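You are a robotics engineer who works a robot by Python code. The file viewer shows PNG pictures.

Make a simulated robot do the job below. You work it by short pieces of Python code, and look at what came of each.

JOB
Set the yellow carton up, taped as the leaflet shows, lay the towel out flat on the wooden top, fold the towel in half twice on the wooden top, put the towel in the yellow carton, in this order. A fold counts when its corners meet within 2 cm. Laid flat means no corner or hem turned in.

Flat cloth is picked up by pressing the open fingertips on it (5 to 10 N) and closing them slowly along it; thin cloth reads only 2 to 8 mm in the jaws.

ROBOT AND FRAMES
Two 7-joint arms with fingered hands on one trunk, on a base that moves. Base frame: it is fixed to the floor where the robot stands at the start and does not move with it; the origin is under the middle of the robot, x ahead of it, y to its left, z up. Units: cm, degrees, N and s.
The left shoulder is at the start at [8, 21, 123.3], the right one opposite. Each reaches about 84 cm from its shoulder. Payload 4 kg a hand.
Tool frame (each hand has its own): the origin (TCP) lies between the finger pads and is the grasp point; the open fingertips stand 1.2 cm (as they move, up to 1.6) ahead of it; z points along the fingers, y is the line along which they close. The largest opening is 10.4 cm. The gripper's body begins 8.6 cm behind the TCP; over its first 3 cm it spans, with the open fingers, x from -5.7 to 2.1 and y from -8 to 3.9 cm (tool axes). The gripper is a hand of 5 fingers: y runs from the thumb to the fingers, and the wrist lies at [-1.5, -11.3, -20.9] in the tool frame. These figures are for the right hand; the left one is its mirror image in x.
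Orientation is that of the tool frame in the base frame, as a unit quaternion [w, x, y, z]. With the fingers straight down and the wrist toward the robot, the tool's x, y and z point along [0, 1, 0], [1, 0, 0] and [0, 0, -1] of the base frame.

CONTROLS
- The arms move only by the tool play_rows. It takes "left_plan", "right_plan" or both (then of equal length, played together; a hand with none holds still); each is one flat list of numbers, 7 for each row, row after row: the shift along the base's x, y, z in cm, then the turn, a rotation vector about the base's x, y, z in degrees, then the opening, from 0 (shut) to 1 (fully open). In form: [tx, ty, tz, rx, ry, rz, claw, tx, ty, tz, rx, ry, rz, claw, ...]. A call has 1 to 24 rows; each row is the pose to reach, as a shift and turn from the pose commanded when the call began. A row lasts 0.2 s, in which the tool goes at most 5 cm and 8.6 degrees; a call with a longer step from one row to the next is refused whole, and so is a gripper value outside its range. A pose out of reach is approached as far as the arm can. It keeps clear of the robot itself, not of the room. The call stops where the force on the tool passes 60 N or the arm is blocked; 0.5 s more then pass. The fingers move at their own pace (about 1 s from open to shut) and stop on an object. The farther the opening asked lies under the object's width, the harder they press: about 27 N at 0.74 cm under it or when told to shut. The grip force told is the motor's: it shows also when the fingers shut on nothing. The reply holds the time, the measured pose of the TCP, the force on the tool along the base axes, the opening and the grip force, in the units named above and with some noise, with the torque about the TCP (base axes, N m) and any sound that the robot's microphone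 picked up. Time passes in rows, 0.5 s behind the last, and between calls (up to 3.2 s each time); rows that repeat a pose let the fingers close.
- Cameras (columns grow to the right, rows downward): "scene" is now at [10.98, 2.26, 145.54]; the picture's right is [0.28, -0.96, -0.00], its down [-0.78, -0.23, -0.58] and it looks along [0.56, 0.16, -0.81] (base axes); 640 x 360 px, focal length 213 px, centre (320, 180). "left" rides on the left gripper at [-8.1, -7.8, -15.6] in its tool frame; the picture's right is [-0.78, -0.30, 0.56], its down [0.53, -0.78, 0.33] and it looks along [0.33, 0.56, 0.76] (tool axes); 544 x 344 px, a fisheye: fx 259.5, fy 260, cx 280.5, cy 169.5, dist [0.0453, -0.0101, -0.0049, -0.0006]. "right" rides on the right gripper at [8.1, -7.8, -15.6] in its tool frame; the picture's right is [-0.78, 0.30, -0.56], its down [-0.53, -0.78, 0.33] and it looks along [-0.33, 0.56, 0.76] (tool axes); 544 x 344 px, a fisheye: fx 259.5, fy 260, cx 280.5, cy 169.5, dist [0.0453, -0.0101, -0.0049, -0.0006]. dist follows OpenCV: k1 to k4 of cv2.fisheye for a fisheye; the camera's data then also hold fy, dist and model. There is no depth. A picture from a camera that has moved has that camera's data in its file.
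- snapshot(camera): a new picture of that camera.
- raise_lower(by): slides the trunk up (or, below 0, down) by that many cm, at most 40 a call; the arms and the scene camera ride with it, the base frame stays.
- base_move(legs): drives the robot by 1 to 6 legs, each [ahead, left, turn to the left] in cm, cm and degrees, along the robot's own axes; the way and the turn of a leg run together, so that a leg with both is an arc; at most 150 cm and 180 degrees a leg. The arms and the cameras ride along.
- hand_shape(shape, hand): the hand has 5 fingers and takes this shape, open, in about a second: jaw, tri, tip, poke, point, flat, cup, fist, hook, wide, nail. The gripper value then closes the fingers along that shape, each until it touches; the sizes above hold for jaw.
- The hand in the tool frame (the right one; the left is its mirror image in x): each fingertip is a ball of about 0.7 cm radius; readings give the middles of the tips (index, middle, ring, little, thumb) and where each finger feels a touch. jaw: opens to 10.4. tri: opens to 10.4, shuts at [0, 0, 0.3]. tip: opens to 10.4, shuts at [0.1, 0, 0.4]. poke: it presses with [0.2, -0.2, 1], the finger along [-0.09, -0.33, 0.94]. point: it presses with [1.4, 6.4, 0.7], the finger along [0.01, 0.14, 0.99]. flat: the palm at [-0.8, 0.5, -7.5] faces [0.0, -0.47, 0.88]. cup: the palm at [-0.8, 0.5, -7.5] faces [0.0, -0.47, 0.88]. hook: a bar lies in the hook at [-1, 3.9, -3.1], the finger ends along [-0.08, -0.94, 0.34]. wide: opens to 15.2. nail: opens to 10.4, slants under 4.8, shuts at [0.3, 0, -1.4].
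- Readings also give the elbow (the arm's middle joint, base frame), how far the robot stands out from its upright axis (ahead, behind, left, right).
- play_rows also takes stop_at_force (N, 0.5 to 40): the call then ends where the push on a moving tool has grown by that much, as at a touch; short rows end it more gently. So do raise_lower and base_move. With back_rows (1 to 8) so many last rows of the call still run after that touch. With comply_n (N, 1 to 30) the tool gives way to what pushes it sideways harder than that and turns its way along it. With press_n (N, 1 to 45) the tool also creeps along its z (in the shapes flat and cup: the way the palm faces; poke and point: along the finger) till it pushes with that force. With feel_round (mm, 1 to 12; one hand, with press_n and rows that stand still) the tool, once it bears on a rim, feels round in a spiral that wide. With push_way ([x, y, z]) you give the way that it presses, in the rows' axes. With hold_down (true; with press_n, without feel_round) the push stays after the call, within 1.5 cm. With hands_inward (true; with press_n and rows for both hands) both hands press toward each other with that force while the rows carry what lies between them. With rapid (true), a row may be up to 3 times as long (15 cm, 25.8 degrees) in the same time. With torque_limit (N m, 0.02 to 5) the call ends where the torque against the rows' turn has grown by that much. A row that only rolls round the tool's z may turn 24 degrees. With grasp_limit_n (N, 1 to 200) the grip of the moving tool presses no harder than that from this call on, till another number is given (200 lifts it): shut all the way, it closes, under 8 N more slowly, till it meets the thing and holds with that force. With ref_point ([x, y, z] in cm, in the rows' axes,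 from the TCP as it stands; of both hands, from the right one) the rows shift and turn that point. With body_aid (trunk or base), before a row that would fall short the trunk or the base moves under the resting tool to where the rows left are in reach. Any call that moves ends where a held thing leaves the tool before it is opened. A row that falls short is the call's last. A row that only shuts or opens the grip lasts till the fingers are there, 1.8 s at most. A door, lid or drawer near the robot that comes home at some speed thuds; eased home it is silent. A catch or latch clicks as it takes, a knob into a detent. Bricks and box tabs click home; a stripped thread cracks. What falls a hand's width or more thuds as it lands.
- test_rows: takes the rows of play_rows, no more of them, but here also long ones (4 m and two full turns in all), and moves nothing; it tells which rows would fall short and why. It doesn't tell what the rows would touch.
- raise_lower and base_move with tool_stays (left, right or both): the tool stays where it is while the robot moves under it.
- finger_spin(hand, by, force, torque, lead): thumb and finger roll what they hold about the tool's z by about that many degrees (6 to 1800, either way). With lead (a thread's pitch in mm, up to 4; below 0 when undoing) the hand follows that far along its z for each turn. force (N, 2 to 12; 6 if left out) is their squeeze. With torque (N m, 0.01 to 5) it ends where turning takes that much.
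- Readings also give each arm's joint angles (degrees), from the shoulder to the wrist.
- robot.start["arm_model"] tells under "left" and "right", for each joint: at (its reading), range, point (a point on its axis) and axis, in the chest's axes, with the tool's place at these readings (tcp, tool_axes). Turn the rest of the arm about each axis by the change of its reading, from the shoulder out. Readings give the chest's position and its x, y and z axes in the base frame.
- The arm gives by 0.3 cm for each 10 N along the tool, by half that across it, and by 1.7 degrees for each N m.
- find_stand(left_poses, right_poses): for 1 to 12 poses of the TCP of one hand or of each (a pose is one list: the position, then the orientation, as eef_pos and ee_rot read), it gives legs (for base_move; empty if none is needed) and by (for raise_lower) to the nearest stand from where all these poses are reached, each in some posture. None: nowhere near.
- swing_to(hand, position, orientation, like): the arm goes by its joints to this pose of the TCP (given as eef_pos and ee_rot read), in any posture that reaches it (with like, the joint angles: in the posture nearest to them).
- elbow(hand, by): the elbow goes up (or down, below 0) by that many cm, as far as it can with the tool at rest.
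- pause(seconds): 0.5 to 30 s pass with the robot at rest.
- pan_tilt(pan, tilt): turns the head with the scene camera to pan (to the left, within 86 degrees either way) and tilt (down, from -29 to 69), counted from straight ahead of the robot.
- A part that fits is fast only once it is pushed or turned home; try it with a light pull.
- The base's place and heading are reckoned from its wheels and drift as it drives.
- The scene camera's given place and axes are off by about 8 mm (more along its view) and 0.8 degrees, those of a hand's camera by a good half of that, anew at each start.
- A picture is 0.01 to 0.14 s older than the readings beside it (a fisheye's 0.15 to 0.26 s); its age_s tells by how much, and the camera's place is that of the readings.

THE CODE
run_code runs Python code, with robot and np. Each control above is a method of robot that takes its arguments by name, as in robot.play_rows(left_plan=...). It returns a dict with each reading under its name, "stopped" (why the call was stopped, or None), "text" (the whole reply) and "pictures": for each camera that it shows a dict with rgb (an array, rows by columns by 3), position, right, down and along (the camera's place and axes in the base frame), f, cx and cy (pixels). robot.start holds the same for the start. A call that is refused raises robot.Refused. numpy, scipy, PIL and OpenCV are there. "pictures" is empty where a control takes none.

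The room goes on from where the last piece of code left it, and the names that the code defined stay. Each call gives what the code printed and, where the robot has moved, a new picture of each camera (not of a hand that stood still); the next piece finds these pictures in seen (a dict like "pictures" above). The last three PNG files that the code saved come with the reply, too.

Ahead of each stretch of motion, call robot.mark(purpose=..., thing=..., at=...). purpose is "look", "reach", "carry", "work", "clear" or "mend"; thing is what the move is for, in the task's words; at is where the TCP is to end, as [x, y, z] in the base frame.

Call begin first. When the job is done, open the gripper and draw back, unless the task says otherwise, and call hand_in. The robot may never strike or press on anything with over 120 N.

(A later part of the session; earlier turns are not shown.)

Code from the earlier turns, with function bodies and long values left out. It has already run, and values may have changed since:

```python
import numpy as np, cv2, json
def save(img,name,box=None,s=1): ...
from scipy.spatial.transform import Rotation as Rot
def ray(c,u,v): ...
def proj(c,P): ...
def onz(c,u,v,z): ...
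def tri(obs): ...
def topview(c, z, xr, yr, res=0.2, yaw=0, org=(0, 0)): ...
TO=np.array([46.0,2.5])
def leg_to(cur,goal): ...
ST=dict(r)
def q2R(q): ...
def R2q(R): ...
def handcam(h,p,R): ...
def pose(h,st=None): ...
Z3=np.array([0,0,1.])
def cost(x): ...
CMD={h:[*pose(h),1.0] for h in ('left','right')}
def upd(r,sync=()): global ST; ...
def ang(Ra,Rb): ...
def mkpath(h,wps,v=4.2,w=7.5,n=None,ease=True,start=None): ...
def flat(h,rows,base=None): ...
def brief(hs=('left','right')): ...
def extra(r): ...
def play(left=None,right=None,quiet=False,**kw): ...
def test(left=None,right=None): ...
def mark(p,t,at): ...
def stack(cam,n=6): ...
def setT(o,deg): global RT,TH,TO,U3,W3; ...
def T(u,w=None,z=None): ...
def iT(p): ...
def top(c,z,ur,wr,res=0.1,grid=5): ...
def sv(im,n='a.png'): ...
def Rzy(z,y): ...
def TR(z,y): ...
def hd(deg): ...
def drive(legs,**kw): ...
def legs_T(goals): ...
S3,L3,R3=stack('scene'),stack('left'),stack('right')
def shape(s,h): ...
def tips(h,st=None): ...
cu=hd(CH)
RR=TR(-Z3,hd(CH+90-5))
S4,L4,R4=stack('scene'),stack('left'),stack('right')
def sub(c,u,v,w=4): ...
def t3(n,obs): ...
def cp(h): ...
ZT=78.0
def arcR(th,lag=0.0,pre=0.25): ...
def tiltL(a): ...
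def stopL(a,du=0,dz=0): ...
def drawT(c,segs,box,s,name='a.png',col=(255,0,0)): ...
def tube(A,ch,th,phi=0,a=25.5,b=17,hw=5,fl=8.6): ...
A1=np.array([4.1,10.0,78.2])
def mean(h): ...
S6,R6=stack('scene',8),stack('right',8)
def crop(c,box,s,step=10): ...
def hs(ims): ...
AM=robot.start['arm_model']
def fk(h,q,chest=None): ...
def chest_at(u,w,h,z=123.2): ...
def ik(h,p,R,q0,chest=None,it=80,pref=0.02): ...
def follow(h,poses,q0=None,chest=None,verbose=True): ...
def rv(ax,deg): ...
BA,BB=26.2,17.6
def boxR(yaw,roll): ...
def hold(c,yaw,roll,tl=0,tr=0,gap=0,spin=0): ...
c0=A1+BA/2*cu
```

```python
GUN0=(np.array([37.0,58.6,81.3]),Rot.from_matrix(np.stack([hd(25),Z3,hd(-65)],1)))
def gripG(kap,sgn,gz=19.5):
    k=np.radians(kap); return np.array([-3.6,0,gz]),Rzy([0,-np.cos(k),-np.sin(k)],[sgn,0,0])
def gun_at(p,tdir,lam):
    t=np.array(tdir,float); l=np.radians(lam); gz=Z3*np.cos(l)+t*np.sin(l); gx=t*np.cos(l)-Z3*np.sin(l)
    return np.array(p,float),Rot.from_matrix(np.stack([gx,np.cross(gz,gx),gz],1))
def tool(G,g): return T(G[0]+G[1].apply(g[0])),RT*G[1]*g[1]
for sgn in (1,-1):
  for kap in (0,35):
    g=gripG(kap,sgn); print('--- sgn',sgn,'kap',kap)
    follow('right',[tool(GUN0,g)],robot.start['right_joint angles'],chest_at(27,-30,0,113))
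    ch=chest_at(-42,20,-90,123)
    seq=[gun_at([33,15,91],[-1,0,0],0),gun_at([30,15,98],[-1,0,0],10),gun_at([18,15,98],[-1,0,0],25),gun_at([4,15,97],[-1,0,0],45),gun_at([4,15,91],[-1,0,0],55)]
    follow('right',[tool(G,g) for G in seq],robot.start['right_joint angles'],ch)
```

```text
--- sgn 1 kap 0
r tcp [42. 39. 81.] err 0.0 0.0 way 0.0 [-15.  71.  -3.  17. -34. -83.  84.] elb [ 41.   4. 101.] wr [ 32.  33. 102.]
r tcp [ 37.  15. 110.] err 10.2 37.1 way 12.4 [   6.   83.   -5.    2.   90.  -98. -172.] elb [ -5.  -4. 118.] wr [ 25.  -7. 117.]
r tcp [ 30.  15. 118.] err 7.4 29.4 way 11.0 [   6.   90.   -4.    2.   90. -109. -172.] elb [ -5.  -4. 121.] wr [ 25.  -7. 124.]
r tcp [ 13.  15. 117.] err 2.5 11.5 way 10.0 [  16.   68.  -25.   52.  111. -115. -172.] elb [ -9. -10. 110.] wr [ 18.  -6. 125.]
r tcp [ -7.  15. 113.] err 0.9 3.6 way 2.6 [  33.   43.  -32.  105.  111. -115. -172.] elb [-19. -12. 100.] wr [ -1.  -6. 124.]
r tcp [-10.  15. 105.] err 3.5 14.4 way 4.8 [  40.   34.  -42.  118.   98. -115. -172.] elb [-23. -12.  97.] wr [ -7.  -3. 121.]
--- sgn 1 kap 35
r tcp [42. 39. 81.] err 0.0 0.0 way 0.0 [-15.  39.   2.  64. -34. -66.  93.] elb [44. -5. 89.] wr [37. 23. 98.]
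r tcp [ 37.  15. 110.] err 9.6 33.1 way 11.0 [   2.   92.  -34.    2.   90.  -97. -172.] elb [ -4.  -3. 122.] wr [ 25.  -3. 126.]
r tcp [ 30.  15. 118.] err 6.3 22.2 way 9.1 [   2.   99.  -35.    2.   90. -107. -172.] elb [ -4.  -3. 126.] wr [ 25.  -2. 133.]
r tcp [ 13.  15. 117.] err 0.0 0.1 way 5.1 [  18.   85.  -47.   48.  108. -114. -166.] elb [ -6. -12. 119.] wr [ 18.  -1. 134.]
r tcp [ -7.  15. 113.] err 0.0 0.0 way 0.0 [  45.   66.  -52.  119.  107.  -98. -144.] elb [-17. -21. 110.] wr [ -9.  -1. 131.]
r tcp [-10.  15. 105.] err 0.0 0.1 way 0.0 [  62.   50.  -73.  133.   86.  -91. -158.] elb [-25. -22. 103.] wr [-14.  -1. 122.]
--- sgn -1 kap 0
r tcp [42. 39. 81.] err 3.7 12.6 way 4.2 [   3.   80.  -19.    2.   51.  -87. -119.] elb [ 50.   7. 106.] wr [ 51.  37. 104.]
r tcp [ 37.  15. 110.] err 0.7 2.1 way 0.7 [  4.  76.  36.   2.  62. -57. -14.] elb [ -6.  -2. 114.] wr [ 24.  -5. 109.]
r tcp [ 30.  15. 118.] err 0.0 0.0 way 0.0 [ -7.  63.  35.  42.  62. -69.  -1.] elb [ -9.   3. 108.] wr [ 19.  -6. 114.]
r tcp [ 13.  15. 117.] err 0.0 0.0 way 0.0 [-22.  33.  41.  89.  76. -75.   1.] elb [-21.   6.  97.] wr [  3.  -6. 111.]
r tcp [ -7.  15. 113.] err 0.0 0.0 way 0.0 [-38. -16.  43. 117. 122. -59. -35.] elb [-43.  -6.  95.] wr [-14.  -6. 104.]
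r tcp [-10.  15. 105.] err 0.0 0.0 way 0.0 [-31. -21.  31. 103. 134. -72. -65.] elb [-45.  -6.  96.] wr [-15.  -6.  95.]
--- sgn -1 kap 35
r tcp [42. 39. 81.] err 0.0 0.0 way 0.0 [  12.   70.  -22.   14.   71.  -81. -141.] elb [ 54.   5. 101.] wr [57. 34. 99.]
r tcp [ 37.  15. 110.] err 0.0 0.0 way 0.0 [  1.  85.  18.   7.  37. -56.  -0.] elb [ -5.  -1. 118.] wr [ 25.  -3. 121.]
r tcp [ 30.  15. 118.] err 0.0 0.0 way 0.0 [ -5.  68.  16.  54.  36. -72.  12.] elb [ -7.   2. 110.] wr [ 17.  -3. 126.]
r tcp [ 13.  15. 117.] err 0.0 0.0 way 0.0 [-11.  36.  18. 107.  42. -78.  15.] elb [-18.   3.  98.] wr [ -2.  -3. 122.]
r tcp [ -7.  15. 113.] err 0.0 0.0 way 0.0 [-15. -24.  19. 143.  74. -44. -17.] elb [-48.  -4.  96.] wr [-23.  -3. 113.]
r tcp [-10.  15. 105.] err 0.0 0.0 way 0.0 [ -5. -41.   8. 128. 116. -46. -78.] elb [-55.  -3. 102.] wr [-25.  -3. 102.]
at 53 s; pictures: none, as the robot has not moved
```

```python
print('leaf BL',iT(onz(R3,229,332,ZT)),'plate',iT(onz(R3,286,226,ZT)),iT(onz(S6,408,175,ZT)))
S5b=S6
for z in (106,107,108): print('TL',iT(onz(S6,440.5,131,z)),'TR',iT(onz(S6,593,132,z)))
print('BL',iT(onz(S6,421,220,ZT)),'BR',iT(onz(S6,544,220,ZT)))
for sgn,kap in ((1,0),(1,25)):
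    g=gripG(kap,sgn); print('--- left sgn',sgn,'kap',kap)
    ch=chest_at(-30,17,-90,115)
    seq=[GUN0,gun_at([3,17,91],[1,0,0],0),gun_at([5,17,98],[1,0,0],10),gun_at([18,17,98],[1,0,0],25),gun_at([31,17,97],[1,0,0],45),gun_at([32,17,91],[1,0,0],55)]
    follow('left',[tool(G,g) for G in seq],robot.start['left_joint angles'],ch)
cE=np.array([17.5,16,ZT+13.9])
seq=[hold(c0,13,0,0,30),hold(c0+[-1,0,7],10,-20,0,22),hold(c0+[-1,1,9],5,-55,0,10),hold(cE,0,-90,0,0)]
for h in ('left','right'): follow(h,[s[h] for s in seq])
test([s['left']+(0.5,) for s in seq],[s['right']+(0.5,) for s in seq]);
```

```text
leaf BL [61.49  3.7  78.  ] plate [62.05 23.01 78.  ] [61.79 22.   78.  ]
TL [ 59.36  16.4  106.  ] TR [ 99.3   15.45 106.  ]
TL [ 58.53  15.34 107.  ] TR [ 97.46  14.41 107.  ]
TL [ 57.71  14.28 108.  ] TR [ 95.62  13.38 108.  ]
BL [61.6   3.35 78.  ] BR [103.23   2.73  78.  ]
--- left sgn 1 kap 0
l tcp [42. 39. 81.] err 0.0 0.0 way 0.0 [  8.  59. -31.  40.   3. -65.  40.] elb [ 2. 43. 98.] wr [ 31.  36. 102.]
l tcp [ -1.  17. 110.] err 0.5 1.7 way 0.6 [ 18. -15. -16. 147.  65. -69.  46.] elb [-31.  35.  87.] wr [-11.  38. 108.]
l tcp [  5.  17. 118.] err 0.0 0.0 way 0.1 [ 20.  33. -21. 141.  56. -82.  98.] elb [-9. 44. 89.] wr [ -7.  38. 118.]
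l tcp [ 23.  17. 117.] err 0.0 0.0 way 0.0 [ 17.  51. -22. 102.  63. -76.  93.] elb [-1. 45. 95.] wr [ 12.  38. 121.]
l tcp [ 42.  17. 113.] err 0.0 0.0 way 0.0 [  6.  78. -20.  36.  73. -72.  75.] elb [  6.  42. 107.] wr [ 33.  38. 120.]
l tcp [ 46.  17. 105.] err 0.3 0.8 way 0.3 [  0.  87. -13.   2.  72. -68.  61.] elb [  8.  38. 112.] wr [ 38.  38. 114.]
--- left sgn 1 kap 25
l tcp [42. 39. 81.] err 0.0 0.0 way 0.0 [ -8.  74. -39.   6.  -6. -65.  43.] elb [  6.  35. 105.] wr [ 35.  28. 101.]
l tcp [ -1.  17. 110.] err 1.1 3.4 way 1.1 [ 47.  52. -52. 147.  63. -80.  97.] elb [-8. 56. 96.] wr [-10.  37. 119.]
l tcp [  5.  17. 118.] err 0.0 0.0 way 0.0 [ 39.  74. -38. 131.  78. -84. 110.] elb [ -1.  57. 105.] wr [ -5.  37. 127.]
l tcp [ 23.  17. 117.] err 0.0 0.0 way 0.0 [ 29.  79. -45.  87.  84. -78.  87.] elb [  2.  54. 108.] wr [ 16.  37. 129.]
l tcp [ 42.  17. 113.] err 1.2 4.2 way 1.4 [ -1. 100. -36.   2.  82. -81.  51.] elb [  8.  39. 119.] wr [ 37.  37. 126.]
l tcp [ 46.  17. 105.] err 3.4 11.3 way 3.8 [ -1.  92. -26.   2.  72. -76.  54.] elb [  8.  38. 114.] wr [ 37.  36. 118.]
l tcp [ 3. 10. 87.] err 0.0 0.0 way 0.0 [ 47.   6.  -3.  64.  92. -84. -19.] elb [  5. -27.  93.] wr [-15.  -6.  85.]
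l tcp [ 2. 10. 94.] err 0.0 0.0 way 0.0 [ 49.  10.  -4.  82.  79. -88.  18.] elb [  4. -26.  93.] wr [-17.  -4.  96.]
l tcp [ 2. 13. 96.] err 0.0 0.0 way 0.0 [  48.   26.  -12.   78.   68. -102.   58.] elb [ -3. -21.  95.] wr [-19.   3. 104.]
l tcp [ 3. 16. 92.] err 0.0 0.0 way 0.0 [  41.   44.  -25.   50.   69. -108.   78.] elb [ -7. -14. 101.] wr [-18.  14. 103.]
r tcp [31. 16. 87.] err 0.0 0.0 way 0.0 [ -1.  20.   8.  70.  62. -71. -11.] elb [ 48. -20.  94.] wr [52.  9. 96.]
r tcp [30. 15. 94.] err 0.0 0.0 way 0.0 [ -1.  24.   6.  79.  55. -83.  23.] elb [ 48. -18.  95.] wr [ 51.  11. 104.]
r tcp [30. 15. 96.] err 0.0 0.0 way 0.0 [  0.  29.   5.  77.  53. -95.  63.] elb [ 48. -16.  96.] wr [ 51.  12. 106.]
r tcp [32. 16. 92.] err 0.0 0.0 way 0.0 [   3.   32.    3.   67.   52. -101.   93.] elb [ 49. -15.  97.] wr [ 53.  15. 103.]
every row is in reach
left fingertips at the last pose, as now bent (base frame): [[54.8, 15.9, 88.7], [49.6, 15.9, 92.4], [48.6, 14.4, 92.8], [47.7, 13.5, 92.8], [54.7, 15.9, 95.4]]
right fingertips at the last pose, as now bent (base frame): [[82.4, 11.7, 88.5], [82.1, 10.0, 88.5], [82.2, 8.3, 88.4], [83.1, 6.5, 88.3], [82.4, 11.0, 95.2]]
at 53 s; pictures: scene
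```

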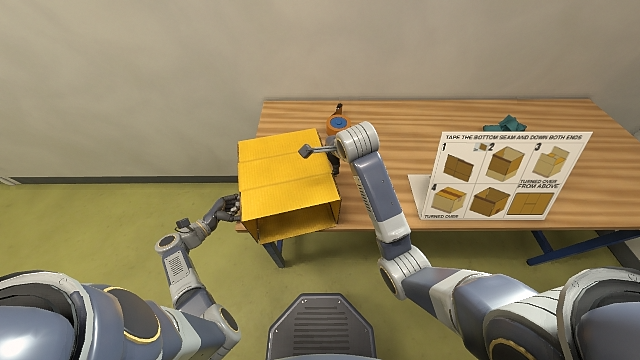

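```python
H=hold(c0,13,0,0,30,gap=1.5); H3=hold(c0,13,0,0,30,gap=3.0)
mark('reach','yellow carton',H['right'][0])
l=mkpath('left',[(CMD['left'][0]+RT.apply(-1.2*cu)+[0,0,2.5],None,0.5),(H3['left'][0],H3['left'][1],0.5)])
rr=mkpath('right',[(CMD['right'][0]+RT.apply(2*cu)+[0,0,-0.5],Rot.from_rotvec((H['right'][1]*RR.inv()).as_rotvec()*0.2)*RR,0.5),(H['right'][0],H['right'][1],0.45)])
play(l,rr,quiet=True)
shape('jaw','left')
play(mkpath('left',[(H['left'][0],H['left'][1],0.45)],n=4))
brief()
print(iT(tips('left')),iT(tips('right')))
a=drawT(stack('scene',3),tube(A1,13,90,a=BA,b=BB),(185,110,425,260),5,'t1.png')
```

```text
> right_touch: [[0.93, 3.19, 1.18], -, -, -, -]
  > left joints allow a turn about the tool's z of: [50.0, -140.0]
  > right joints allow a turn about the tool's z of: [140.0, -70.0]
  > right_touch: [[1.02, 3.23, 1.3], -, -, -, -]
left jaw [[-0.61, 5.65, 0.24], [1.09, 5.22, 0.36], [2.66, 4.98, 0.18], [4.39, 4.85, -1.34], [-0.12, -5.9, 0.27]] 9.55
  > right_touch: [[0.99, 3.2, 1.12], -, -, -, -]
  > left joints allow a turn about the tool's z of: [50.0, -150.0]
left p [51.6   9.77 87.01] err [ 0.14 -0.02  0.11] rerr 0.3 F [-0.2, -0.6, 0.4] w 5.0 gf 3.4 q [48.2, 7.0, -1.4, 64.6, 91.4, -86.2, -18.7]
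left p [51.6   9.77 87.01] err [ 0.14 -0.02  0.11] rerr 0.3 F [-0.2, -0.6, 0.4] w 5.0 gf 3.4 q [48.2, 7.0, -1.4, 64.6, 91.4, -86.2, -18.7]
right p [83.05 11.38 87.1 ] err [-0.12 -0.13  0.03] rerr 0.6 F [-0.1, 0.5, 0.1] w 4.75 gf 0.1 q [-0.3, 20.0, 10.8, 69.9, 62.5, -73.8, -12.7]
[[ 1.15 12.52 87.58]
 [ 1.15 12.58 85.96]
 [ 0.75 12.48 84.34]
 [-0.53 12.38 82.72]
 [ 2.56  6.17 87.  ]] [[30.96 19.21 87.49]
 [31.73 19.46 85.97]
 [32.79 19.89 84.75]
 [34.55 20.4  84.  ]
 [32.67 13.33 86.97]]
at 58 s; pictures: scene, right, left, t1.png
```

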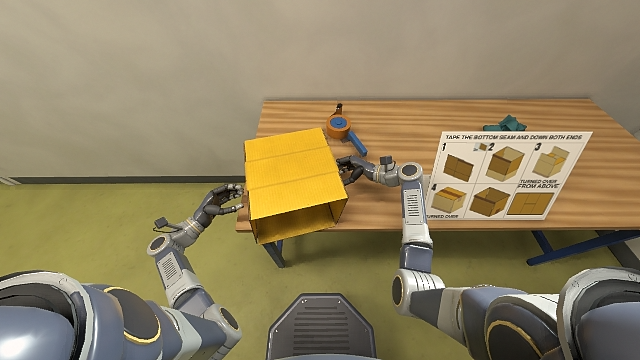

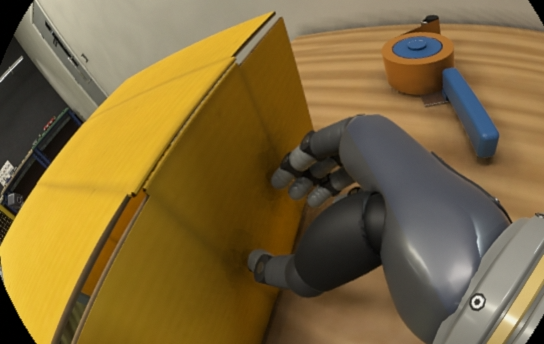

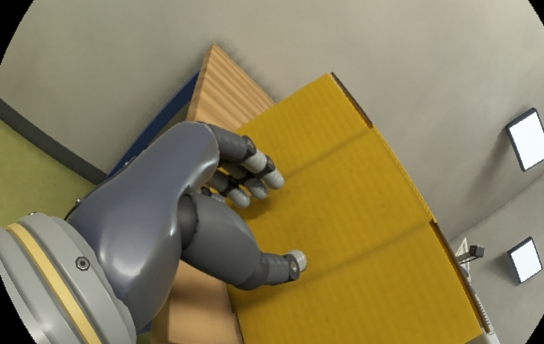

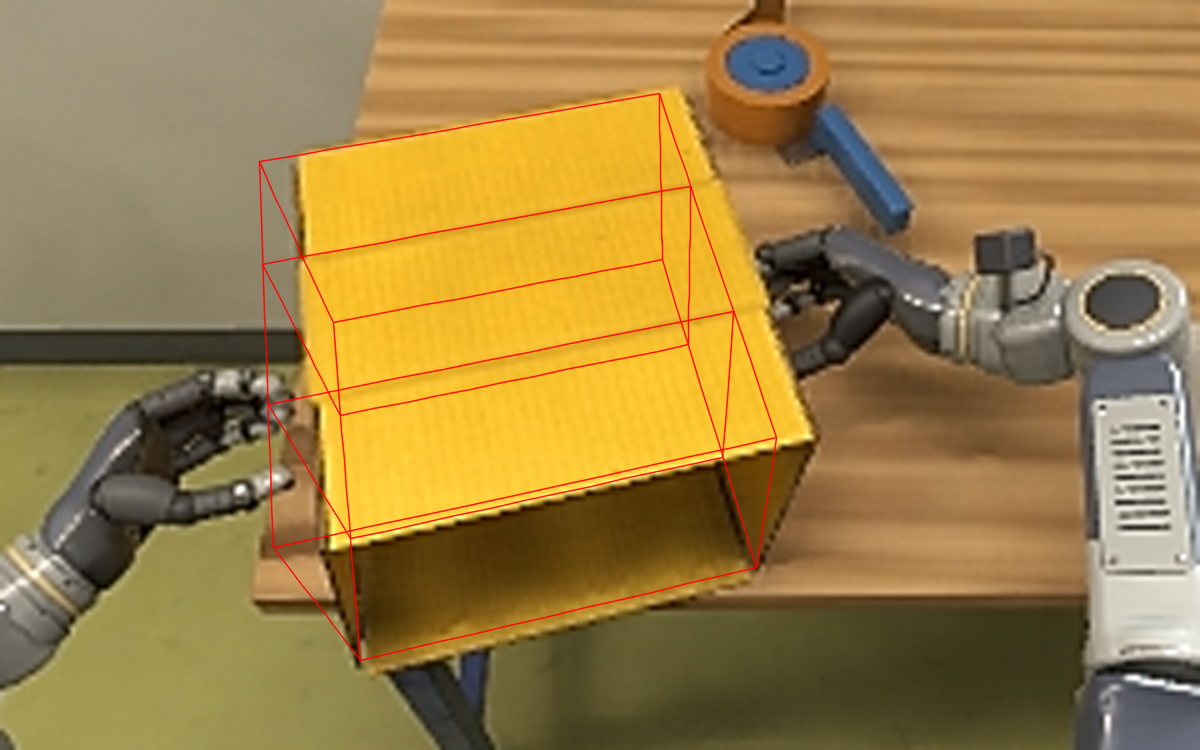

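```python
H=hold(c0,13,0,0,30,gap=0.1)
mark('reach','yellow carton',H['right'][0])
play(mkpath('left',[H['left']+(0.45,)],n=4),mkpath('right',[H['right']+(0.45,)],n=4),stop_at_force=4,quiet=True)
r=play([tuple(CMD['left'])]*5,[tuple(CMD['right'])]*5,press_n=4,hands_inward=True)
print(iT(tips('left')),iT(tips('right')))
a=drawT(stack('scene',3),tube(A1,13,90,a=BA,b=BB),(185,110,425,260),4,'t2.png')
```

```text
> left_touch: [-, [1.52, 2.88, 1.21], -, -, -]
  > right_touch: [[1.12, 3.33, 1.17], -, -, -, -]
  > left joints allow a turn about the tool's z of: [60.0, -150.0]
  > right joints allow a turn about the tool's z of: [140.0, -70.0]
  > stopped in row 4 (left hand): the force on the tool changed by as much as was asked; the commanded pose now lies on the row's line, as far along as the tool got
STOPPED stopped in row 4 (left hand): the force on the tool changed by as much as was asked; the commanded pose now lies on the row's line, as far along as the tool got
  > left_mean force: [-3.31, -0.39, 0.02]
  > left_touch: [-, [1.48, 2.92, 1.2], -, -, -]
  > right_mean force: [3.21, 0.31, -0.17]
  > right_touch: [[0.98, 3.26, 1.17], -, -, -, -]
  > left joints allow a turn about the tool's z of: [60.0, -150.0]
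  > right joints allow a turn about the tool's z of: [140.0, -70.0]
left p [52.55  9.84 87.08] err [0. 0. 0.] rerr 0.0 F [-4.0, 0.0, 1.0] w 4.67 gf 0.1 q [47.0, 5.9, -1.8, 65.8, 92.0, -84.2, -18.8]
right p [82.03 11.52 87.08] err [0. 0. 0.] rerr 0.0 F [3.9, 0.4, 0.0] w 4.7 gf 0.0 q [-1.7, 19.2, 10.4, 70.7, 62.5, -72.0, -11.7]
[[ 2.2  12.61 87.7 ]
 [ 2.11 12.63 85.94]
 [ 1.65 12.61 84.4 ]
 [ 0.35 12.44 82.76]
 [ 3.53  6.54 87.04]] [[29.88 19.19 87.44]
 [30.72 19.42 85.93]
 [31.78 19.84 84.72]
 [33.55 20.33 83.96]
 [31.62 13.29 86.96]]
at 60 s; pictures: scene, right, left, t2.png
```

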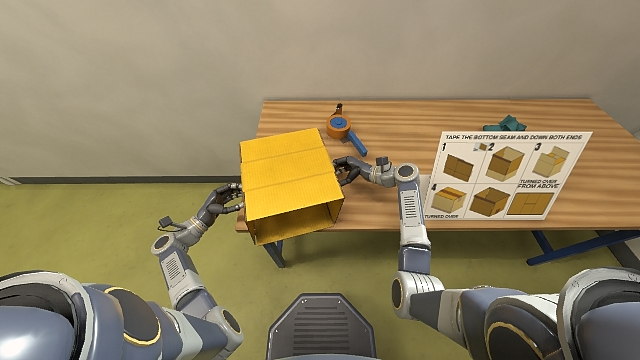

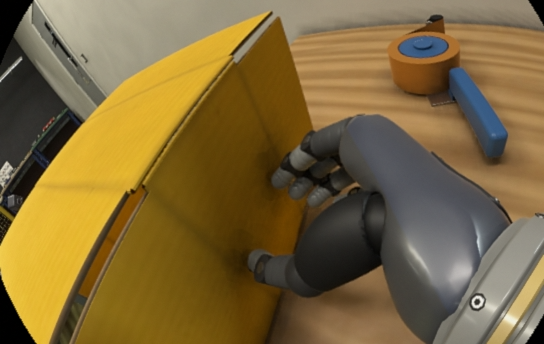

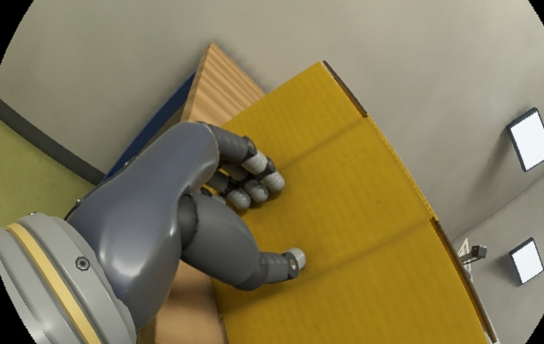

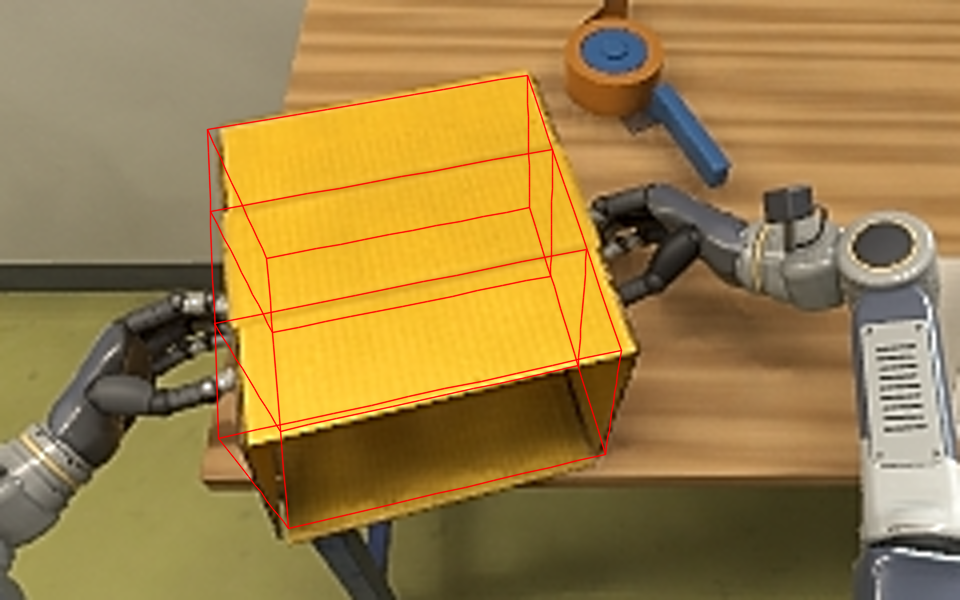

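```python
mark('reach','yellow carton',CMD['right'][0])
pR,RRr=CMD['right'][:2]; pL,RLl=CMD['left'][:2]
RRr2=rv(Z3,-3)*RRr; RLl2=rv(Z3,1.5)*RLl
d=RT.apply(cu)
rr=[(pR+0.45*d,RRr,0.45),(pR+0.45*d,RRr2,0.15),(pR+0.45*d,RRr2,0.15),(pR+0.3*d+[0,0,-0.3],RRr2,0.15),(pR+0.05*d+[0,0,-0.3],RRr2,0.15)]
l=[(pL,RLl,0.45),(pL,RLl2,0.45)]
play(l,rr,quiet=True)
r=play([tuple(CMD['left'])]*5,[tuple(CMD['right'])]*5,press_n=5,hands_inward=True)
print(iT(tips('left')),iT(tips('right')))
```

```text
> left_touch: [-, -, -, -, [0.57, -3.53, 1.01]]
  > right_touch: [[0.84, 1.15, 1.14], -, -, -, -]
  > left joints allow a turn about the tool's z of: [60.0, -150.0]
  > right joints allow a turn about the tool's z of: [150.0, -70.0]
  > left_mean force: [-5.47, -1.35, -0.41]
  > left_touch: [-, -, -, -, [0.65, -3.35, 1.07]]
  > right_mean force: [5.22, 1.42, -0.39]
  > right_touch: [[0.9, 1.38, 1.23], -, -, -, -]
  > left joints allow a turn about the tool's z of: [60.0, -150.0]
  > right joints allow a turn about the tool's z of: [150.0, -70.0]
left p [52.64  9.83 86.93] err [0. 0. 0.] rerr 0.0 F [-6.0, -0.5, 0.5] w 4.65 gf 0.1 q [46.9, 5.2, -1.7, 66.3, 92.4, -83.6, -18.6]
right p [82.12 11.49 86.73] err [0. 0. 0.] rerr 0.0 F [4.9, 1.9, -1.1] w 1.49 gf 0.0 q [-2.4, 17.2, 10.7, 72.7, 62.3, -69.1, -10.3]
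[[ 2.25 12.61 87.53]
 [ 2.17 12.63 85.77]
 [ 1.72 12.59 84.23]
 [ 0.44 12.4  82.58]
 [ 3.54  6.7  86.91]] [[30.39 17.48 87.05]
 [31.19 17.85 85.56]
 [32.31 18.07 84.37]
 [34.06 18.57 83.6 ]
 [31.37 14.68 86.61]]
at 63 s; pictures: scene, right
```

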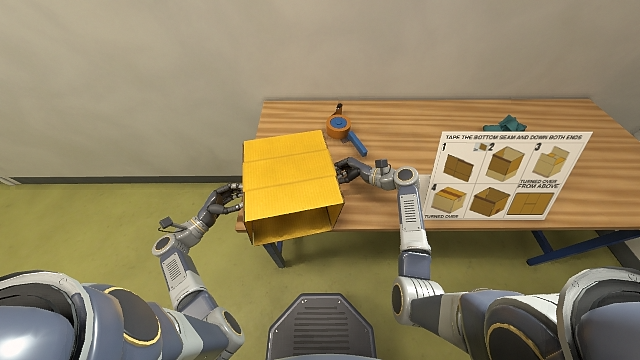

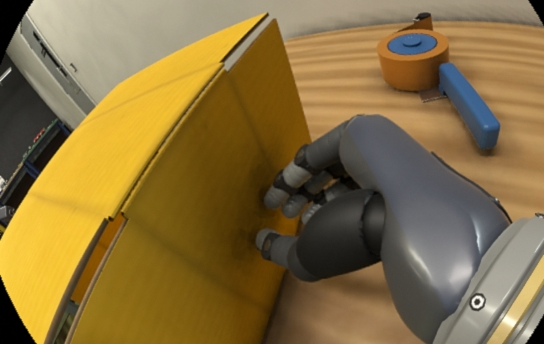

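```python
cB=iT((CMD['left'][0]+CMD['right'][0])/2); print(cB)
B0=boxR(13,0)
REL={h:(B0.inv().apply(iT(CMD[h][0])-cB),(RT*B0).inv()*CMD[h][1]) for h in CMD}
def carry(c,yaw,roll,dtr=0,dl=0):
    B=boxR(yaw,roll); out={}
    for h in REL:
        p,R=REL[h]
        if h=='right':
            D=rv([0,1,0],dtr); ball=p+R.apply([0.5,1.3,0.4])
        else:
            D=rv(Z3,dl); ball=p+R.apply([0,-3.3,0.3])
        p=ball+D.apply(p-ball); R=D*R
        out[h]=(T(np.array(c)+B.apply(p)),RT*B*R,CMD[h][2])
    return out
print(RT.inv().apply(carry(cB,13,0,25)['right'][1].apply([0,0,1])))
n=20; rows=[]
for i in range(1,n+1):
    f=i/n; s=np.clip((f-0.1)/0.9,0,1); s=s*0.6+0.4*(3*s*s-2*s**3); roll=-90*s
    a=np.radians(-roll); zc=ZT+8.9*np.cos(a)+14.0*np.sin(a)+min(2.2,i*0.9)
    rows.append(carry([cB[0]+(17-cB[0])*s,cB[1]+(16-cB[1])*s,zc],13*(1-s),roll,26*s,-1.0*min(1,i/2)))
l=[x['left'] for x in rows]; rr=[x['right'] for x in rows]
print(max(ang(a[1],b[1]) for a,b in zip(rr,rr[1:])))
test(l,rr); follow('right',rr[3::4]);
```

```text
[16.9  12.96 86.83]
[-0.98 -0.18 -0.08]
6.466300773388995
every row is in reach
left fingertips at the last pose, as now bent (base frame): [[54.2, 16.8, 91.3], [53.9, 15.1, 91.3], [53.3, 13.6, 91.2], [51.7, 12.3, 91.0], [54.1, 16.2, 97.4]]
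right fingertips at the last pose, as now bent (base frame): [[81.9, 11.3, 92.8], [81.7, 9.6, 92.7], [81.9, 8.0, 92.7], [82.9, 6.3, 92.5], [81.8, 10.8, 95.8]]
r tcp [31. 16. 91.] err 0.0 0.0 way 0.0 [ -2.  20.  10.  78.  57. -75.   5.] elb [ 47. -20.  94.] wr [ 52.   9. 101.]
r tcp [31. 16. 94.] err 0.0 0.0 way 0.0 [ -1.  27.   8.  79.  50. -88.  32.] elb [ 48. -17.  96.] wr [ 52.  11. 106.]
r tcp [32. 16. 97.] err 0.0 0.0 way 0.0 [  0.  32.   6.  77.  48. -99.  58.] elb [ 48. -14.  97.] wr [ 52.  13. 109.]
r tcp [32. 16. 96.] err 0.0 0.0 way 0.0 [   2.   35.    4.   73.   49. -105.   81.] elb [ 48. -13.  98.] wr [ 52.  15. 108.]
r tcp [32. 16. 94.] err 0.0 0.0 way 0.0 [   3.   35.    2.   68.   51. -107.   96.] elb [ 49. -13.  98.] wr [ 52.  16. 107.]
at 63 s; pictures: scene
```

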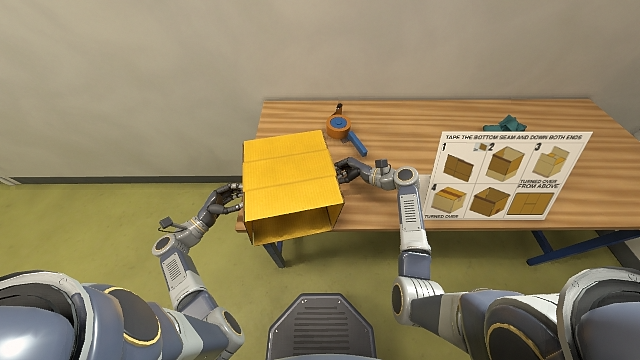

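```python
mark('carry','yellow carton',rr[-1][0])
ROWS=rows
def rebase(h,rows,ref):
    d=CMD[h][0]-ref[0]; return [(p+d,R,g) for p,R,g in rows]
play(l[:8],rr[:8],press_n=6,hands_inward=True)
print(CMD['left'][0]-l[7][0],CMD['right'][0]-rr[7][0])
```

```text
> left_touch: [-, -, -, -, [0.55, -3.48, 1.19]]
  > right_touch: [[0.99, 1.42, 1.02], -, -, -, -]
  > left joints allow a turn about the tool's z of: [100.0, -120.0]
  > right joints allow a turn about the tool's z of: [110.0, -100.0]
left p [52.92 11.93 94.79] err [0. 0. 0.] rerr 0.0 F [-7.6, -1.1, -0.3] w 4.59 gf 0.1 q [45.6, 11.7, -3.9, 84.5, 74.6, -89.2, 28.6]
right p [82.18 11.31 94.34] err [0. 0. 0.] rerr 0.0 F [6.7, 1.2, -0.4] w 1.53 gf 0.0 q [-1.7, 26.2, 9.3, 80.4, 49.5, -87.9, 31.8]
[0.06 0.12 0.15] [-0.11  0.01 -0.03]
at 66 s; pictures: scene, right, left
```

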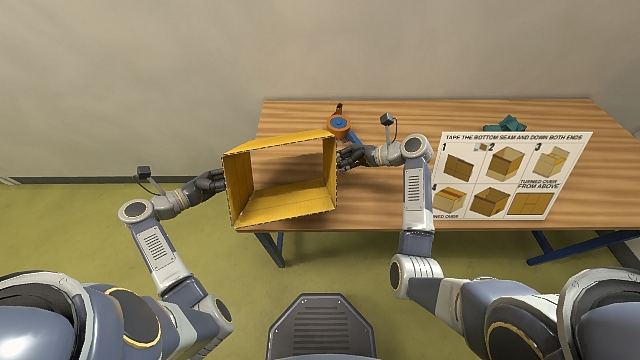

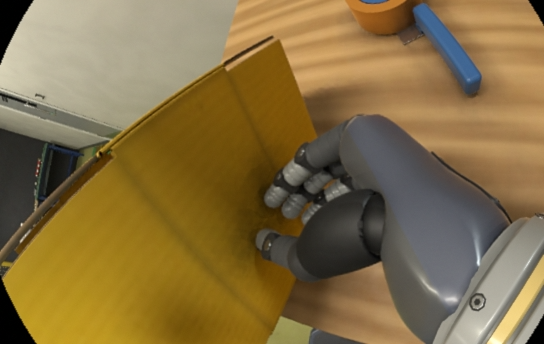

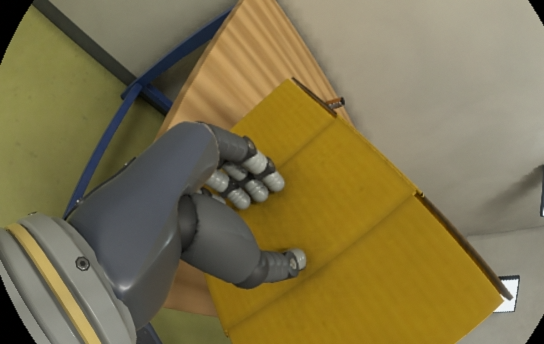

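```python
play(rebase('left',l[8:],l[7]),rebase('right',rr[8:],rr[7]),press_n=6,hands_inward=True)
S7=stack('scene',4); sv(crop(S7,(200,105,360,235),7),'t3.png')
```

```text
> left_touch: [-, [1.43, 2.92, 1.24], -, -, -]
  > left joints allow a turn about the tool's z of: [140.0, -30.0]
  > right joints allow a turn about the tool's z of: [60.0, -170.0]
left p [55.13 16.11 94.3 ] err [0. 0. 0.] rerr 0.0 F [-0.3, -0.4, 0.5] w 4.64 gf 0.0 q [35.2, 43.1, -12.3, 55.3, 60.7, -114.1, 81.5]
right p [80.67 10.98 94.1 ] err [0. 0. 0.] rerr 0.0 F [-1.2, -0.3, 0.5] w 1.59 gf 0.1 q [-6.0, 34.8, 14.3, 69.8, 44.4, -108.6, 94.4]
at 68 s; pictures: scene, right, left, t3.png
```

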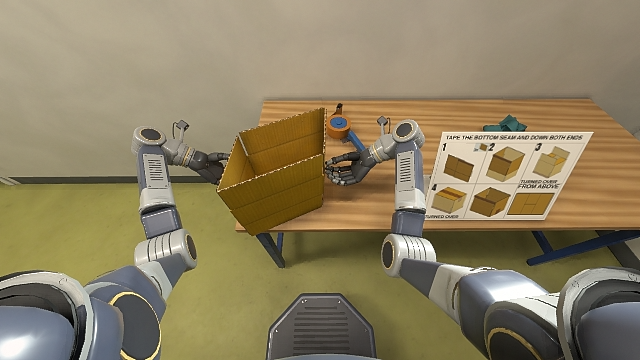

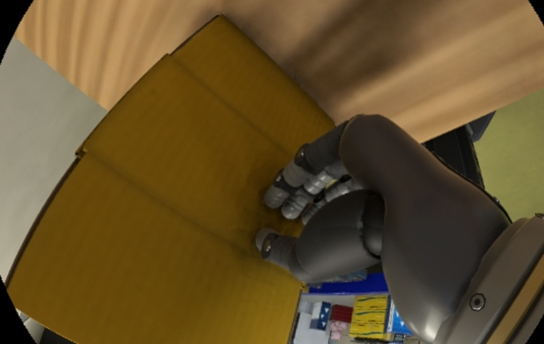

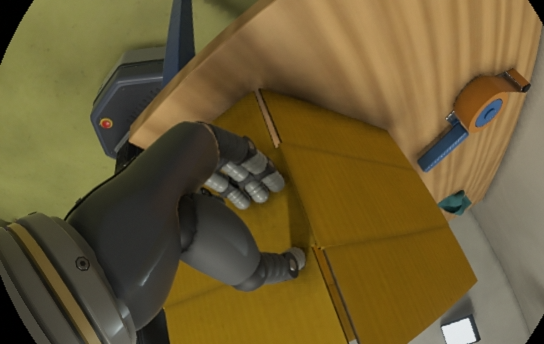

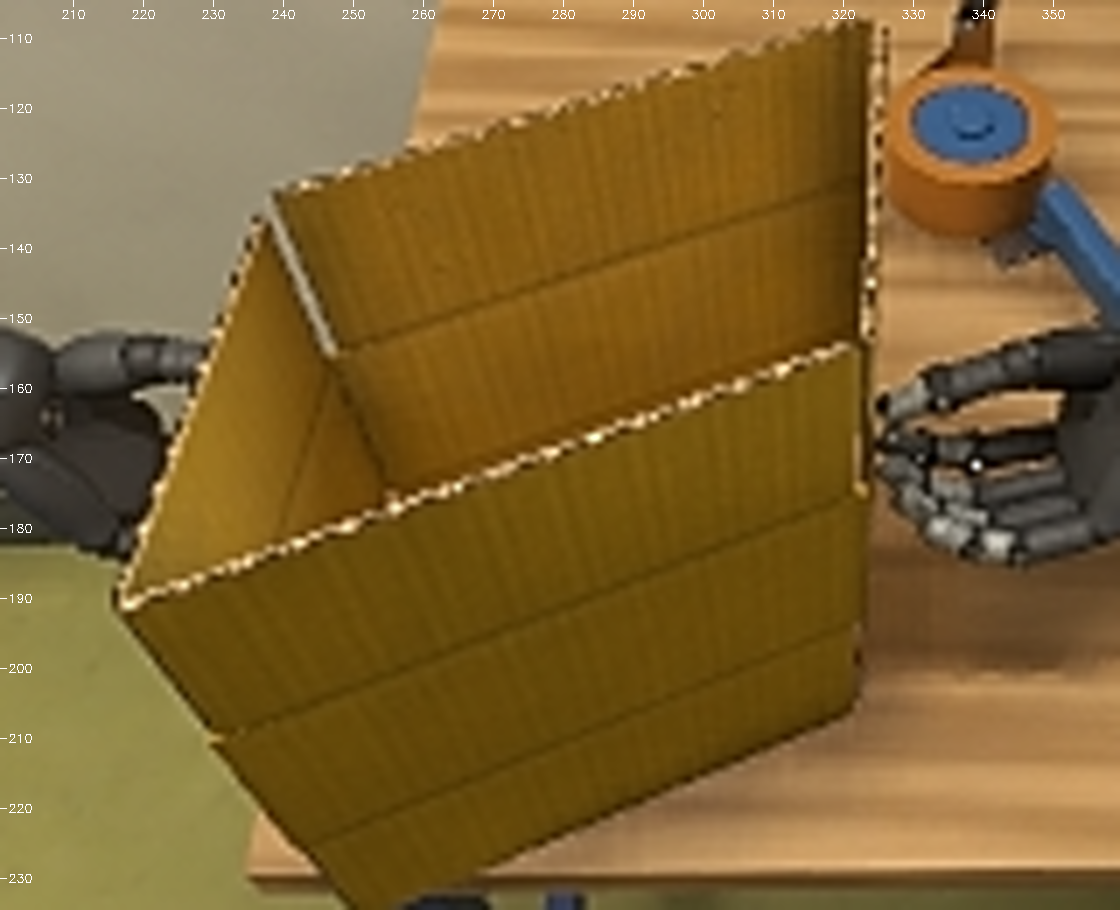

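```python
print(r['text'][-400:])
tp=[iT(onz(S7,*p,105.7)) for p in [(217,190.5),(322.5,153),(324.5,107.5),(238,132)]]
for a,b in zip(tp,tp[1:]+tp[:1]): print(a,np.linalg.norm(b-a).round(1),np.degrees(np.arctan2(*(b-a)[1::-1])).round(1))
print(iT(onz(S7,322,205.5,78)), iT(onz(S7,230,210.5,97.2)),iT(onz(S7,322.5,174.5,97.2)),iT(onz(S7,247.5,155,97)))
L7,R7=stack('left',3),stack('right',3)
print('L cam',iT(onz(L7,259,89,78)),iT(onz(L7,387,131,78)),'R cam',iT(onz(R7,221,15,78)),iT(onz(R7,334,123,78)))
print(iT(tips('left')),iT(tips('right')))
```

```text
ints allow a turn about the tool's z of: [60.0, -150.0]
right joints allow a turn about the tool's z of: [150.0, -70.0]
trunk travel left (down, up): [-60.8, 23.2]
robot x, y, heading: [68.19, -39.61, 79.2]
stands out: [58.6, 27.0, 47.9, 30.3]
chest position: [68.75, -39.14, 123.27]
chest axes: [[0.1852, 0.9827, -0.0021], [-0.9827, 0.1852, -0.0004], [0.0, 0.0021, 1.0]]
head pan, tilt: [-0.1, 55.9]
[  5.01  -0.84 105.7 ] 25.3 24.2
[ 28.1    9.53 105.7 ] 17.4 86.8
[ 29.06  26.93 105.7 ] 25.1 -157.1
[  5.96  17.15 105.7 ] 18.0 -93.0
[28.21  9.37 78.  ] [ 5.  -1.5 97.2] [28.18  9.12 97.2 ] [ 6.1  16.67 97.  ]
L cam [ 5.56 17.71 78.  ] [29.01 28.15 78.  ] R cam [29.37 28.6  78.  ] [28.07 10.54 78.  ]
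[[ 4.34 16.79 91.31]
 [ 4.28 15.03 91.29]
 [ 3.83 13.49 91.24]
 [ 2.54 11.84 91.14]
 [ 4.19 16.23 97.37]] [[29.6  16.07 92.52]
 [29.64 14.39 92.59]
 [30.15 12.82 92.63]
 [31.44 11.33 92.53]
 [29.56 15.6  95.56]]
at 68 s; pictures: none, as the robot has not moved
```

```python
def handpts(h,g):
    a=0.75+5.2*g; P=[]
    for x,dz in ((0.6,0),(-1.1,0),(-2.8,-0.3),(-4.3,-1.7)):
        P+=[(x,a,0.35+dz,0.8),(x,a*0.8+1.7,-1.8+dz*.7,0.8),(x,a*0.6+3.0,-4+dz*.5,0.9),(x,a*0.3+3.2,-6.3,1.0),(x,3.2,-8.7,1.3)]
    P+=[(0,-a,0.3,0.85),(0.1,-a*0.8-1.3,-2,0.9),(0.3,-a*0.6-2.4,-4.5,1.1),(0.2,-a*0.3-3.6,-7.2,1.5),(0,-5,-10,2),(-1.7,-1.5,-11,4),(-1.5,-7,-16,4),(-1.5,-11.3,-20.9,5.5),(8.1,-7.8,-15.6,2.8)]
    P=np.array(P,float)
    if h=='left': P[:,0]*=-1
    return P
def dist_rect(P,o,a,b):
    o,a,b=map(np.asarray,(o,a,b)); d=P-o; s=np.clip(d@a/(a@a),0,1); t=np.clip(d@b/(b@b),0,1)
    return np.linalg.norm(d-s[:,None]*a-t[:,None]*b,axis=1)
def clear(h,rows,rects,skip=None):
    out=[]
    for p,R,g in rows:
        hp=handpts(h,g); P=RT.inv().apply(p+R.apply(hp[:,:3])-TO)
        d=np.min([dist_rect(P,*r_) for r_ in rects],0)-hp[:,3]; out.append(d.min())
    return np.array(out).round(1)
def walls(cs,z0,z1): return [(np.array([*a[:2],z0]),np.array([*(np.array(b)-np.array(a))[:2],0]),np.array([0,0,z1-z0])) for a,b in zip(cs,cs[1:]+cs[:1])]
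LEAF=[(np.array([61.3,3.3,78]),np.array([42,0,0]),np.array([0,14,27.5])),(np.array([61.3,22,78]),np.array([42,0,0]),np.array([0,-6,24]))]
CS=[np.array(x) for x in [(4.9,-1.0),(28.1,9.7),(29.1,27.8),(5.8,17.3)]]
mL=np.array([5.35,7.6,0]); mR=np.array([28.6,18.2,0])
def down(yaw,tilt=0,tdir=None):
    R=Rzy([0,0,-1],hd(yaw))
    if tilt: R=rv(np.cross(Z3,hd(tdir)),tilt)*R   # top of the hand leans toward heading tdir
    return RT*R
pL,pR=cp('left'),cp('right')
def halfway(a,b,f=0.5): return Rot.from_rotvec((b*a.inv()).as_rotvec()*f)*a
RLm=down(90,45,180); RRm=down(90,45,0)
l=mkpath('left',[(T(pL+[-2,0,0.5]),None,0.4),(T(-1.5,11,105),RLm,0.4),(T(mL+[-1.5,0,110]),down(25,12,180),0.5),(T(mL+[0,0,109]),down(-3),0.55)],w=8.2)
rr=mkpath('right',[(T(pR+[2,0,0.8]),None,0.2),(T(35.5,17,105),RRm,0.4),(T(mR+[1.5,0,110]),down(152,12,0),0.5),(T(mR+[0,0,109]),down(177),0.55)],w=8.2)
print(len(l),len(rr))
print(clear('left',l,walls(CS,78,105.8)),clear('right',rr,walls(CS,78,105.8)),clear('right',rr,LEAF),sep='\n')
follow('left',l[3::6]+l[-1:]);follow('right',rr[3::6]+rr[-1:]);test(l,rr);
```

```text
27 26
[2.7 2.8 2.9 3.1 3.2 3.4 3.7 3.9 4.2 4.5 4.8 5.2 5.6 5.2 4.2 3.4 2.8 2.3 2.3 2.4 2.7 3.3 3.6 3.6 3.6 3.7 3.8]
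[2.3 2.5 2.7 3.  3.2 3.5 3.8 4.1 4.4 4.8 5.  5.2 5.3 4.6 3.7 3.  2.4 2.2 2.3 2.4 3.  3.7 3.6 3.6 3.7 3.8]
[ 3.7  4.4  5.4  6.5  7.6  8.8  9.9 10.9 11.9 12.7 13.2 13.6 13.9 14.5 15.1 15.6 16.3 17.2 18.4 19.7 21.2 22.7 23.7 24.9 26.3 27. ]
l tcp [ 1. 15. 97.] err 0.0 0.0 way 0.0 [  44.   44.  -21.   66.   64. -111.   66.] elb [ -8. -14. 100.] wr [-18.  12. 111.]
l tcp [ -1.  12. 102.] err 0.0 0.0 way 0.0 [ 59.  42. -34.  89.  70. -99.  36.] elb [-10. -19. 100.] wr [-17.   4. 117.]
l tcp [ -0.  10. 106.] err 0.0 0.0 way 0.0 [ 67.  45. -39.  97.  83. -94.  -0.] elb [-13. -21. 101.] wr [-17.   1. 121.]
l tcp [  3.   8. 110.] err 0.0 0.0 way 0.0 [ 63.  60. -47.  97.  97. -97. -31.] elb [-17. -18. 107.] wr [-12.   4. 127.]
l tcp [  5.   8. 109.] err 0.0 0.0 way 0.0 [  55.   74.  -58.   89.  106. -102.  -55.] elb [-18. -13. 114.] wr [ -6.  10. 130.]
r tcp [33. 16. 97.] err 0.0 0.0 way 0.0 [   1.   36.    5.   78.   43. -107.   80.] elb [ 48. -12.  98.] wr [ 52.  14. 112.]
r tcp [ 35.  17. 102.] err 0.0 0.0 way 0.0 [ 10.  34.  -9.  95.  41. -95.  50.] elb [ 51. -14.  97.] wr [ 51.   9. 118.]
r tcp [ 34.  17. 107.] err 0.0 0.0 way 0.0 [ 17.  41. -19.  96.  51. -88.  13.] elb [ 54. -11.  99.] wr [ 50.   9. 121.]
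r tcp [ 30.  18. 110.] err 0.0 0.0 way 0.0 [ 15.  61. -32.  81.  66. -91. -22.] elb [ 56.  -4. 107.] wr [ 45.  14. 128.]
r tcp [ 29.  18. 109.] err 0.0 0.0 way 0.0 [ 10.  73. -40.  64.  76. -97. -44.] elb [ 55.  -1. 113.] wr [ 40.  19. 130.]
left hand would fall short: row 23, 24 (row 23: the arm would meet the robot's body; short by 0.1 cm and 107.0 degrees; another posture of the arm reaches the last pose; with body_aid the robot looks for a place from which the rows are in reach)
left fingertips at the last pose, as now bent (base frame): [[57.8, 6.1, 108.6], [58.2, 7.7, 108.6], [58.6, 9.3, 109.0], [59.2, 10.8, 110.3], [52.0, 8.1, 108.7]]
right fingertips at the last pose, as now bent (base frame): [[78.4, 13.5, 108.7], [78.8, 15.1, 108.7], [79.1, 16.7, 109.1], [79.2, 18.3, 110.3], [81.4, 13.4, 108.8]]
at 68 s; pictures: scene
```

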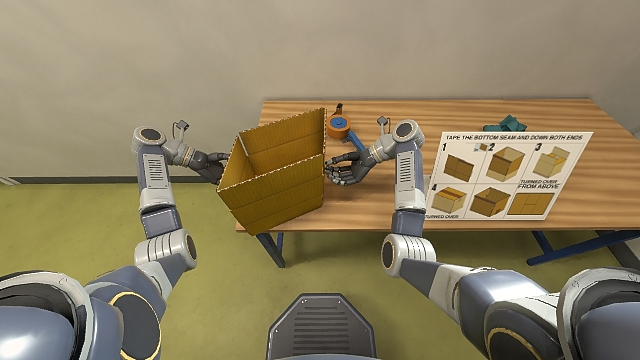

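```python
def flat(h,rows,base=None):
    p0,R0=(base or CMD[h])[:2]; o=[]; prev=np.zeros(3)
    for p,R,g in rows:
        v=np.degrees((R*R0.inv()).as_rotvec()); n=np.linalg.norm(v)
        if n>1e-6:
            v2=v*(1-360/n)
            if np.linalg.norm(v2-prev)<np.linalg.norm(v-prev): v=v2
        prev=v; o+=[float(x) for x in p-p0]+[float(x) for x in v]+[float(min(max(g,0),1))]
    return o
t=test(l,rr)
if 'every row' in t['text']:
    mark('reach','yellow carton',rr[-1][0])
    play(l,rr)
    print(iT(tips('left')),iT(tips('right')))
```

```text
every row is in reach
left fingertips at the last pose, as now bent (base frame): [[57.8, 6.1, 108.6], [58.2, 7.7, 108.6], [58.6, 9.3, 109.0], [59.2, 10.8, 110.3], [52.0, 8.1, 108.7]]
right fingertips at the last pose, as now bent (base frame): [[78.4, 13.5, 108.7], [78.8, 15.1, 108.7], [79.1, 16.7, 109.1], [79.2, 18.3, 110.3], [81.4, 13.4, 108.8]]
  > left joints allow a turn about the tool's z of: [110.0, -160.0]
  > right joints allow a turn about the tool's z of: [50.0, -170.0]
  > left joints allow a turn about the tool's z of: [70.0, -150.0]
  > right joints allow a turn about the tool's z of: [100.0, -50.0]
left p [ 55.04   7.37 108.92] err [-0.04  0.   -0.08] rerr 0.7 F [-0.4, 0.4, 0.8] w 5.61 gf 0.1 q [55.3, 74.2, -57.4, 89.5, 106.1, -102.9, -55.2]
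right p [ 80.02  13.83 109.02] err [0.22 0.02 0.02] rerr 0.3 F [-0.1, 0.9, -0.5] w 5.71 gf 0.0 q [0.4, 67.1, -19.2, 65.4, 58.3, -107.9, -48.3]
[[  8.89   6.72 108.51]
 [  8.9    8.45 108.52]
 [  9.16  10.13 108.92]
 [  9.44  11.67 110.1 ]
 [  1.71   7.88 108.63]] [[ 25.23  17.8  108.63]
 [ 25.25  19.53 108.63]
 [ 25.39  21.14 109.02]
 [ 25.23  22.68 110.26]
 [ 32.48  18.09 108.69]]
at 75 s; pictures: scene, right, left
```

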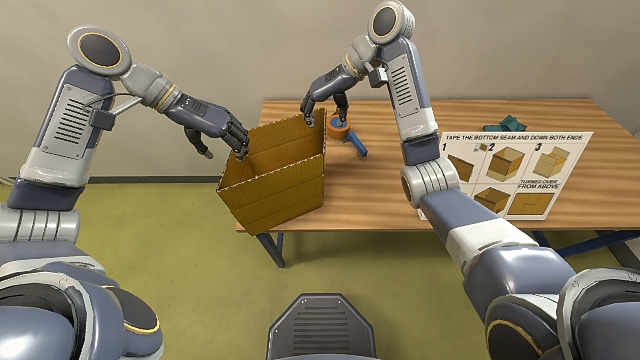

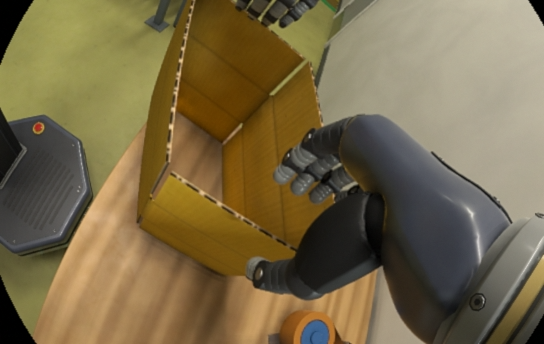

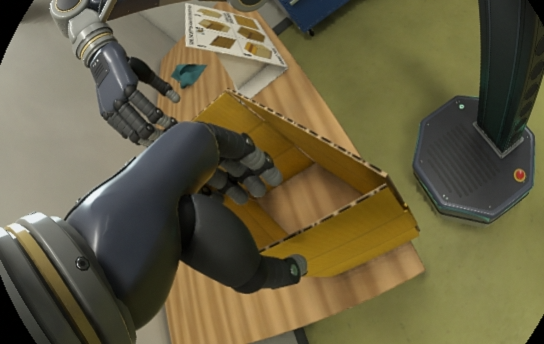

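```python
S8,L8,R8=stack('scene',3),stack('left',3),stack('right',3)
t3('NL top',[(S8,217,190),(L8,388,184)]); t3('NR top',[(S8,323,153),(R8,171,172),(L8,227,91)])
t3('NL top2',[(R8,195,-1),(L8,388,184)])
for z in (105.2,105.8): print(z,iT(onz(L8,388,184,z)),iT(onz(L8,262,251,z)),iT(onz(R8,171,172,z)),iT(onz(R8,296,249,z)))
print('floor',iT(onz(L8,419,233,78)),iT(onz(R8,138,222,78)),iT(onz(R8,223,141,78)))
```

```text
NL top [  4.41   0.15 104.55] [0.15, 0.15]
NR top [ 28.22   9.96 105.45] [0.15, 0.1, 0.08]
NL top2 [  4.85   0.06 103.78] [0.22, 0.22]
105.2 [  4.26   0.28 105.2 ] [  5.51  12.91 105.2 ] [ 28.04  10.04 105.2 ] [ 28.95  23.11 105.2 ]
105.8 [  4.04   0.28 105.8 ] [  5.25  12.52 105.8 ] [ 28.29  10.03 105.8 ] [ 29.17  22.7  105.8 ]
floor [ 3.65  0.52 78.  ] [27.98  9.39 78.  ] [ 4.5  16.81 78.  ]
at 75 s; pictures: none, as the robot has not moved
```

```python
def two(c,lh,sh,z,g=0,a=25.6):
    c=np.array([c[0],c[1],0.]); o=-0.9*hd(sh)+[0,0,z]
    return (T(c-a/2*hd(lh)+o),down(sh-90),g),(T(c+a/2*hd(lh)+o),down(sh+90),g)
cS=np.array([16.92,13.8])
a,b=two(cS,22.6,85,102.2,0.35)
mark('reach','yellow carton',b[0])
l=mkpath('left',[a],v=2.5); rr=mkpath('right',[b],n=len(l))
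a,b=two(cS,22.6,85,102.2,0)
play(l+[a]*2,rr+[b]*2,grasp_limit_n=15)
print(ST['left_fingertips'],ST['right_fingertips'])
```

```text
> left_mean force: [-0.24, -0.09, 0.13]
  > left_touch: [[-0.67, -0.05, 0.4], [1.1, -0.26, 0.42], [2.8, -0.2, -0.09], [4.26, -0.24, -1.18], [0.01, -0.51, 0.32]]
  > right_mean force: [-0.13, -0.32, 0.14]
  > right_touch: [[0.6, -0.15, 0.36], [-1.16, -0.11, 0.41], [-2.82, -0.15, -0.05], [-4.28, -0.08, -1.2], [0.02, -0.47, 0.14]]
  > left joints allow a turn about the tool's z of: [120.0, -210.0]
  > right joints allow a turn about the tool's z of: [200.0, -60.0]
left p [ 54.88   7.73 102.22] err [ 0.06 -0.07  0.02] rerr 0.9 F [0.2, -0.8, 0.1] w 0.0 gf 15.0 q [57.1, 66.2, -63.6, 88.9, 99.5, -99.8, -63.6]
right p [ 79.9   13.28 102.14] err [ 0.1  -0.15 -0.06] rerr 0.6 F [-0.6, 0.1, 0.3] w 0.0 gf 14.8 q [1.8, 56.9, -21.0, 69.7, 54.9, -102.1, -51.0]
[[-0.7, 0.4, 0.43], [1.07, 0.41, 0.36], [2.81, 0.35, -0.01], [4.24, 0.08, -1.14], [-0.13, -1.01, 0.36]] [[0.64, 0.28, 0.4], [-0.98, 0.42, 0.38], [-2.73, 0.55, -0.1], [-4.35, 0.33, -1.19], [-0.04, -1.06, 0.31]]
at 79 s; pictures: scene, right, left
```

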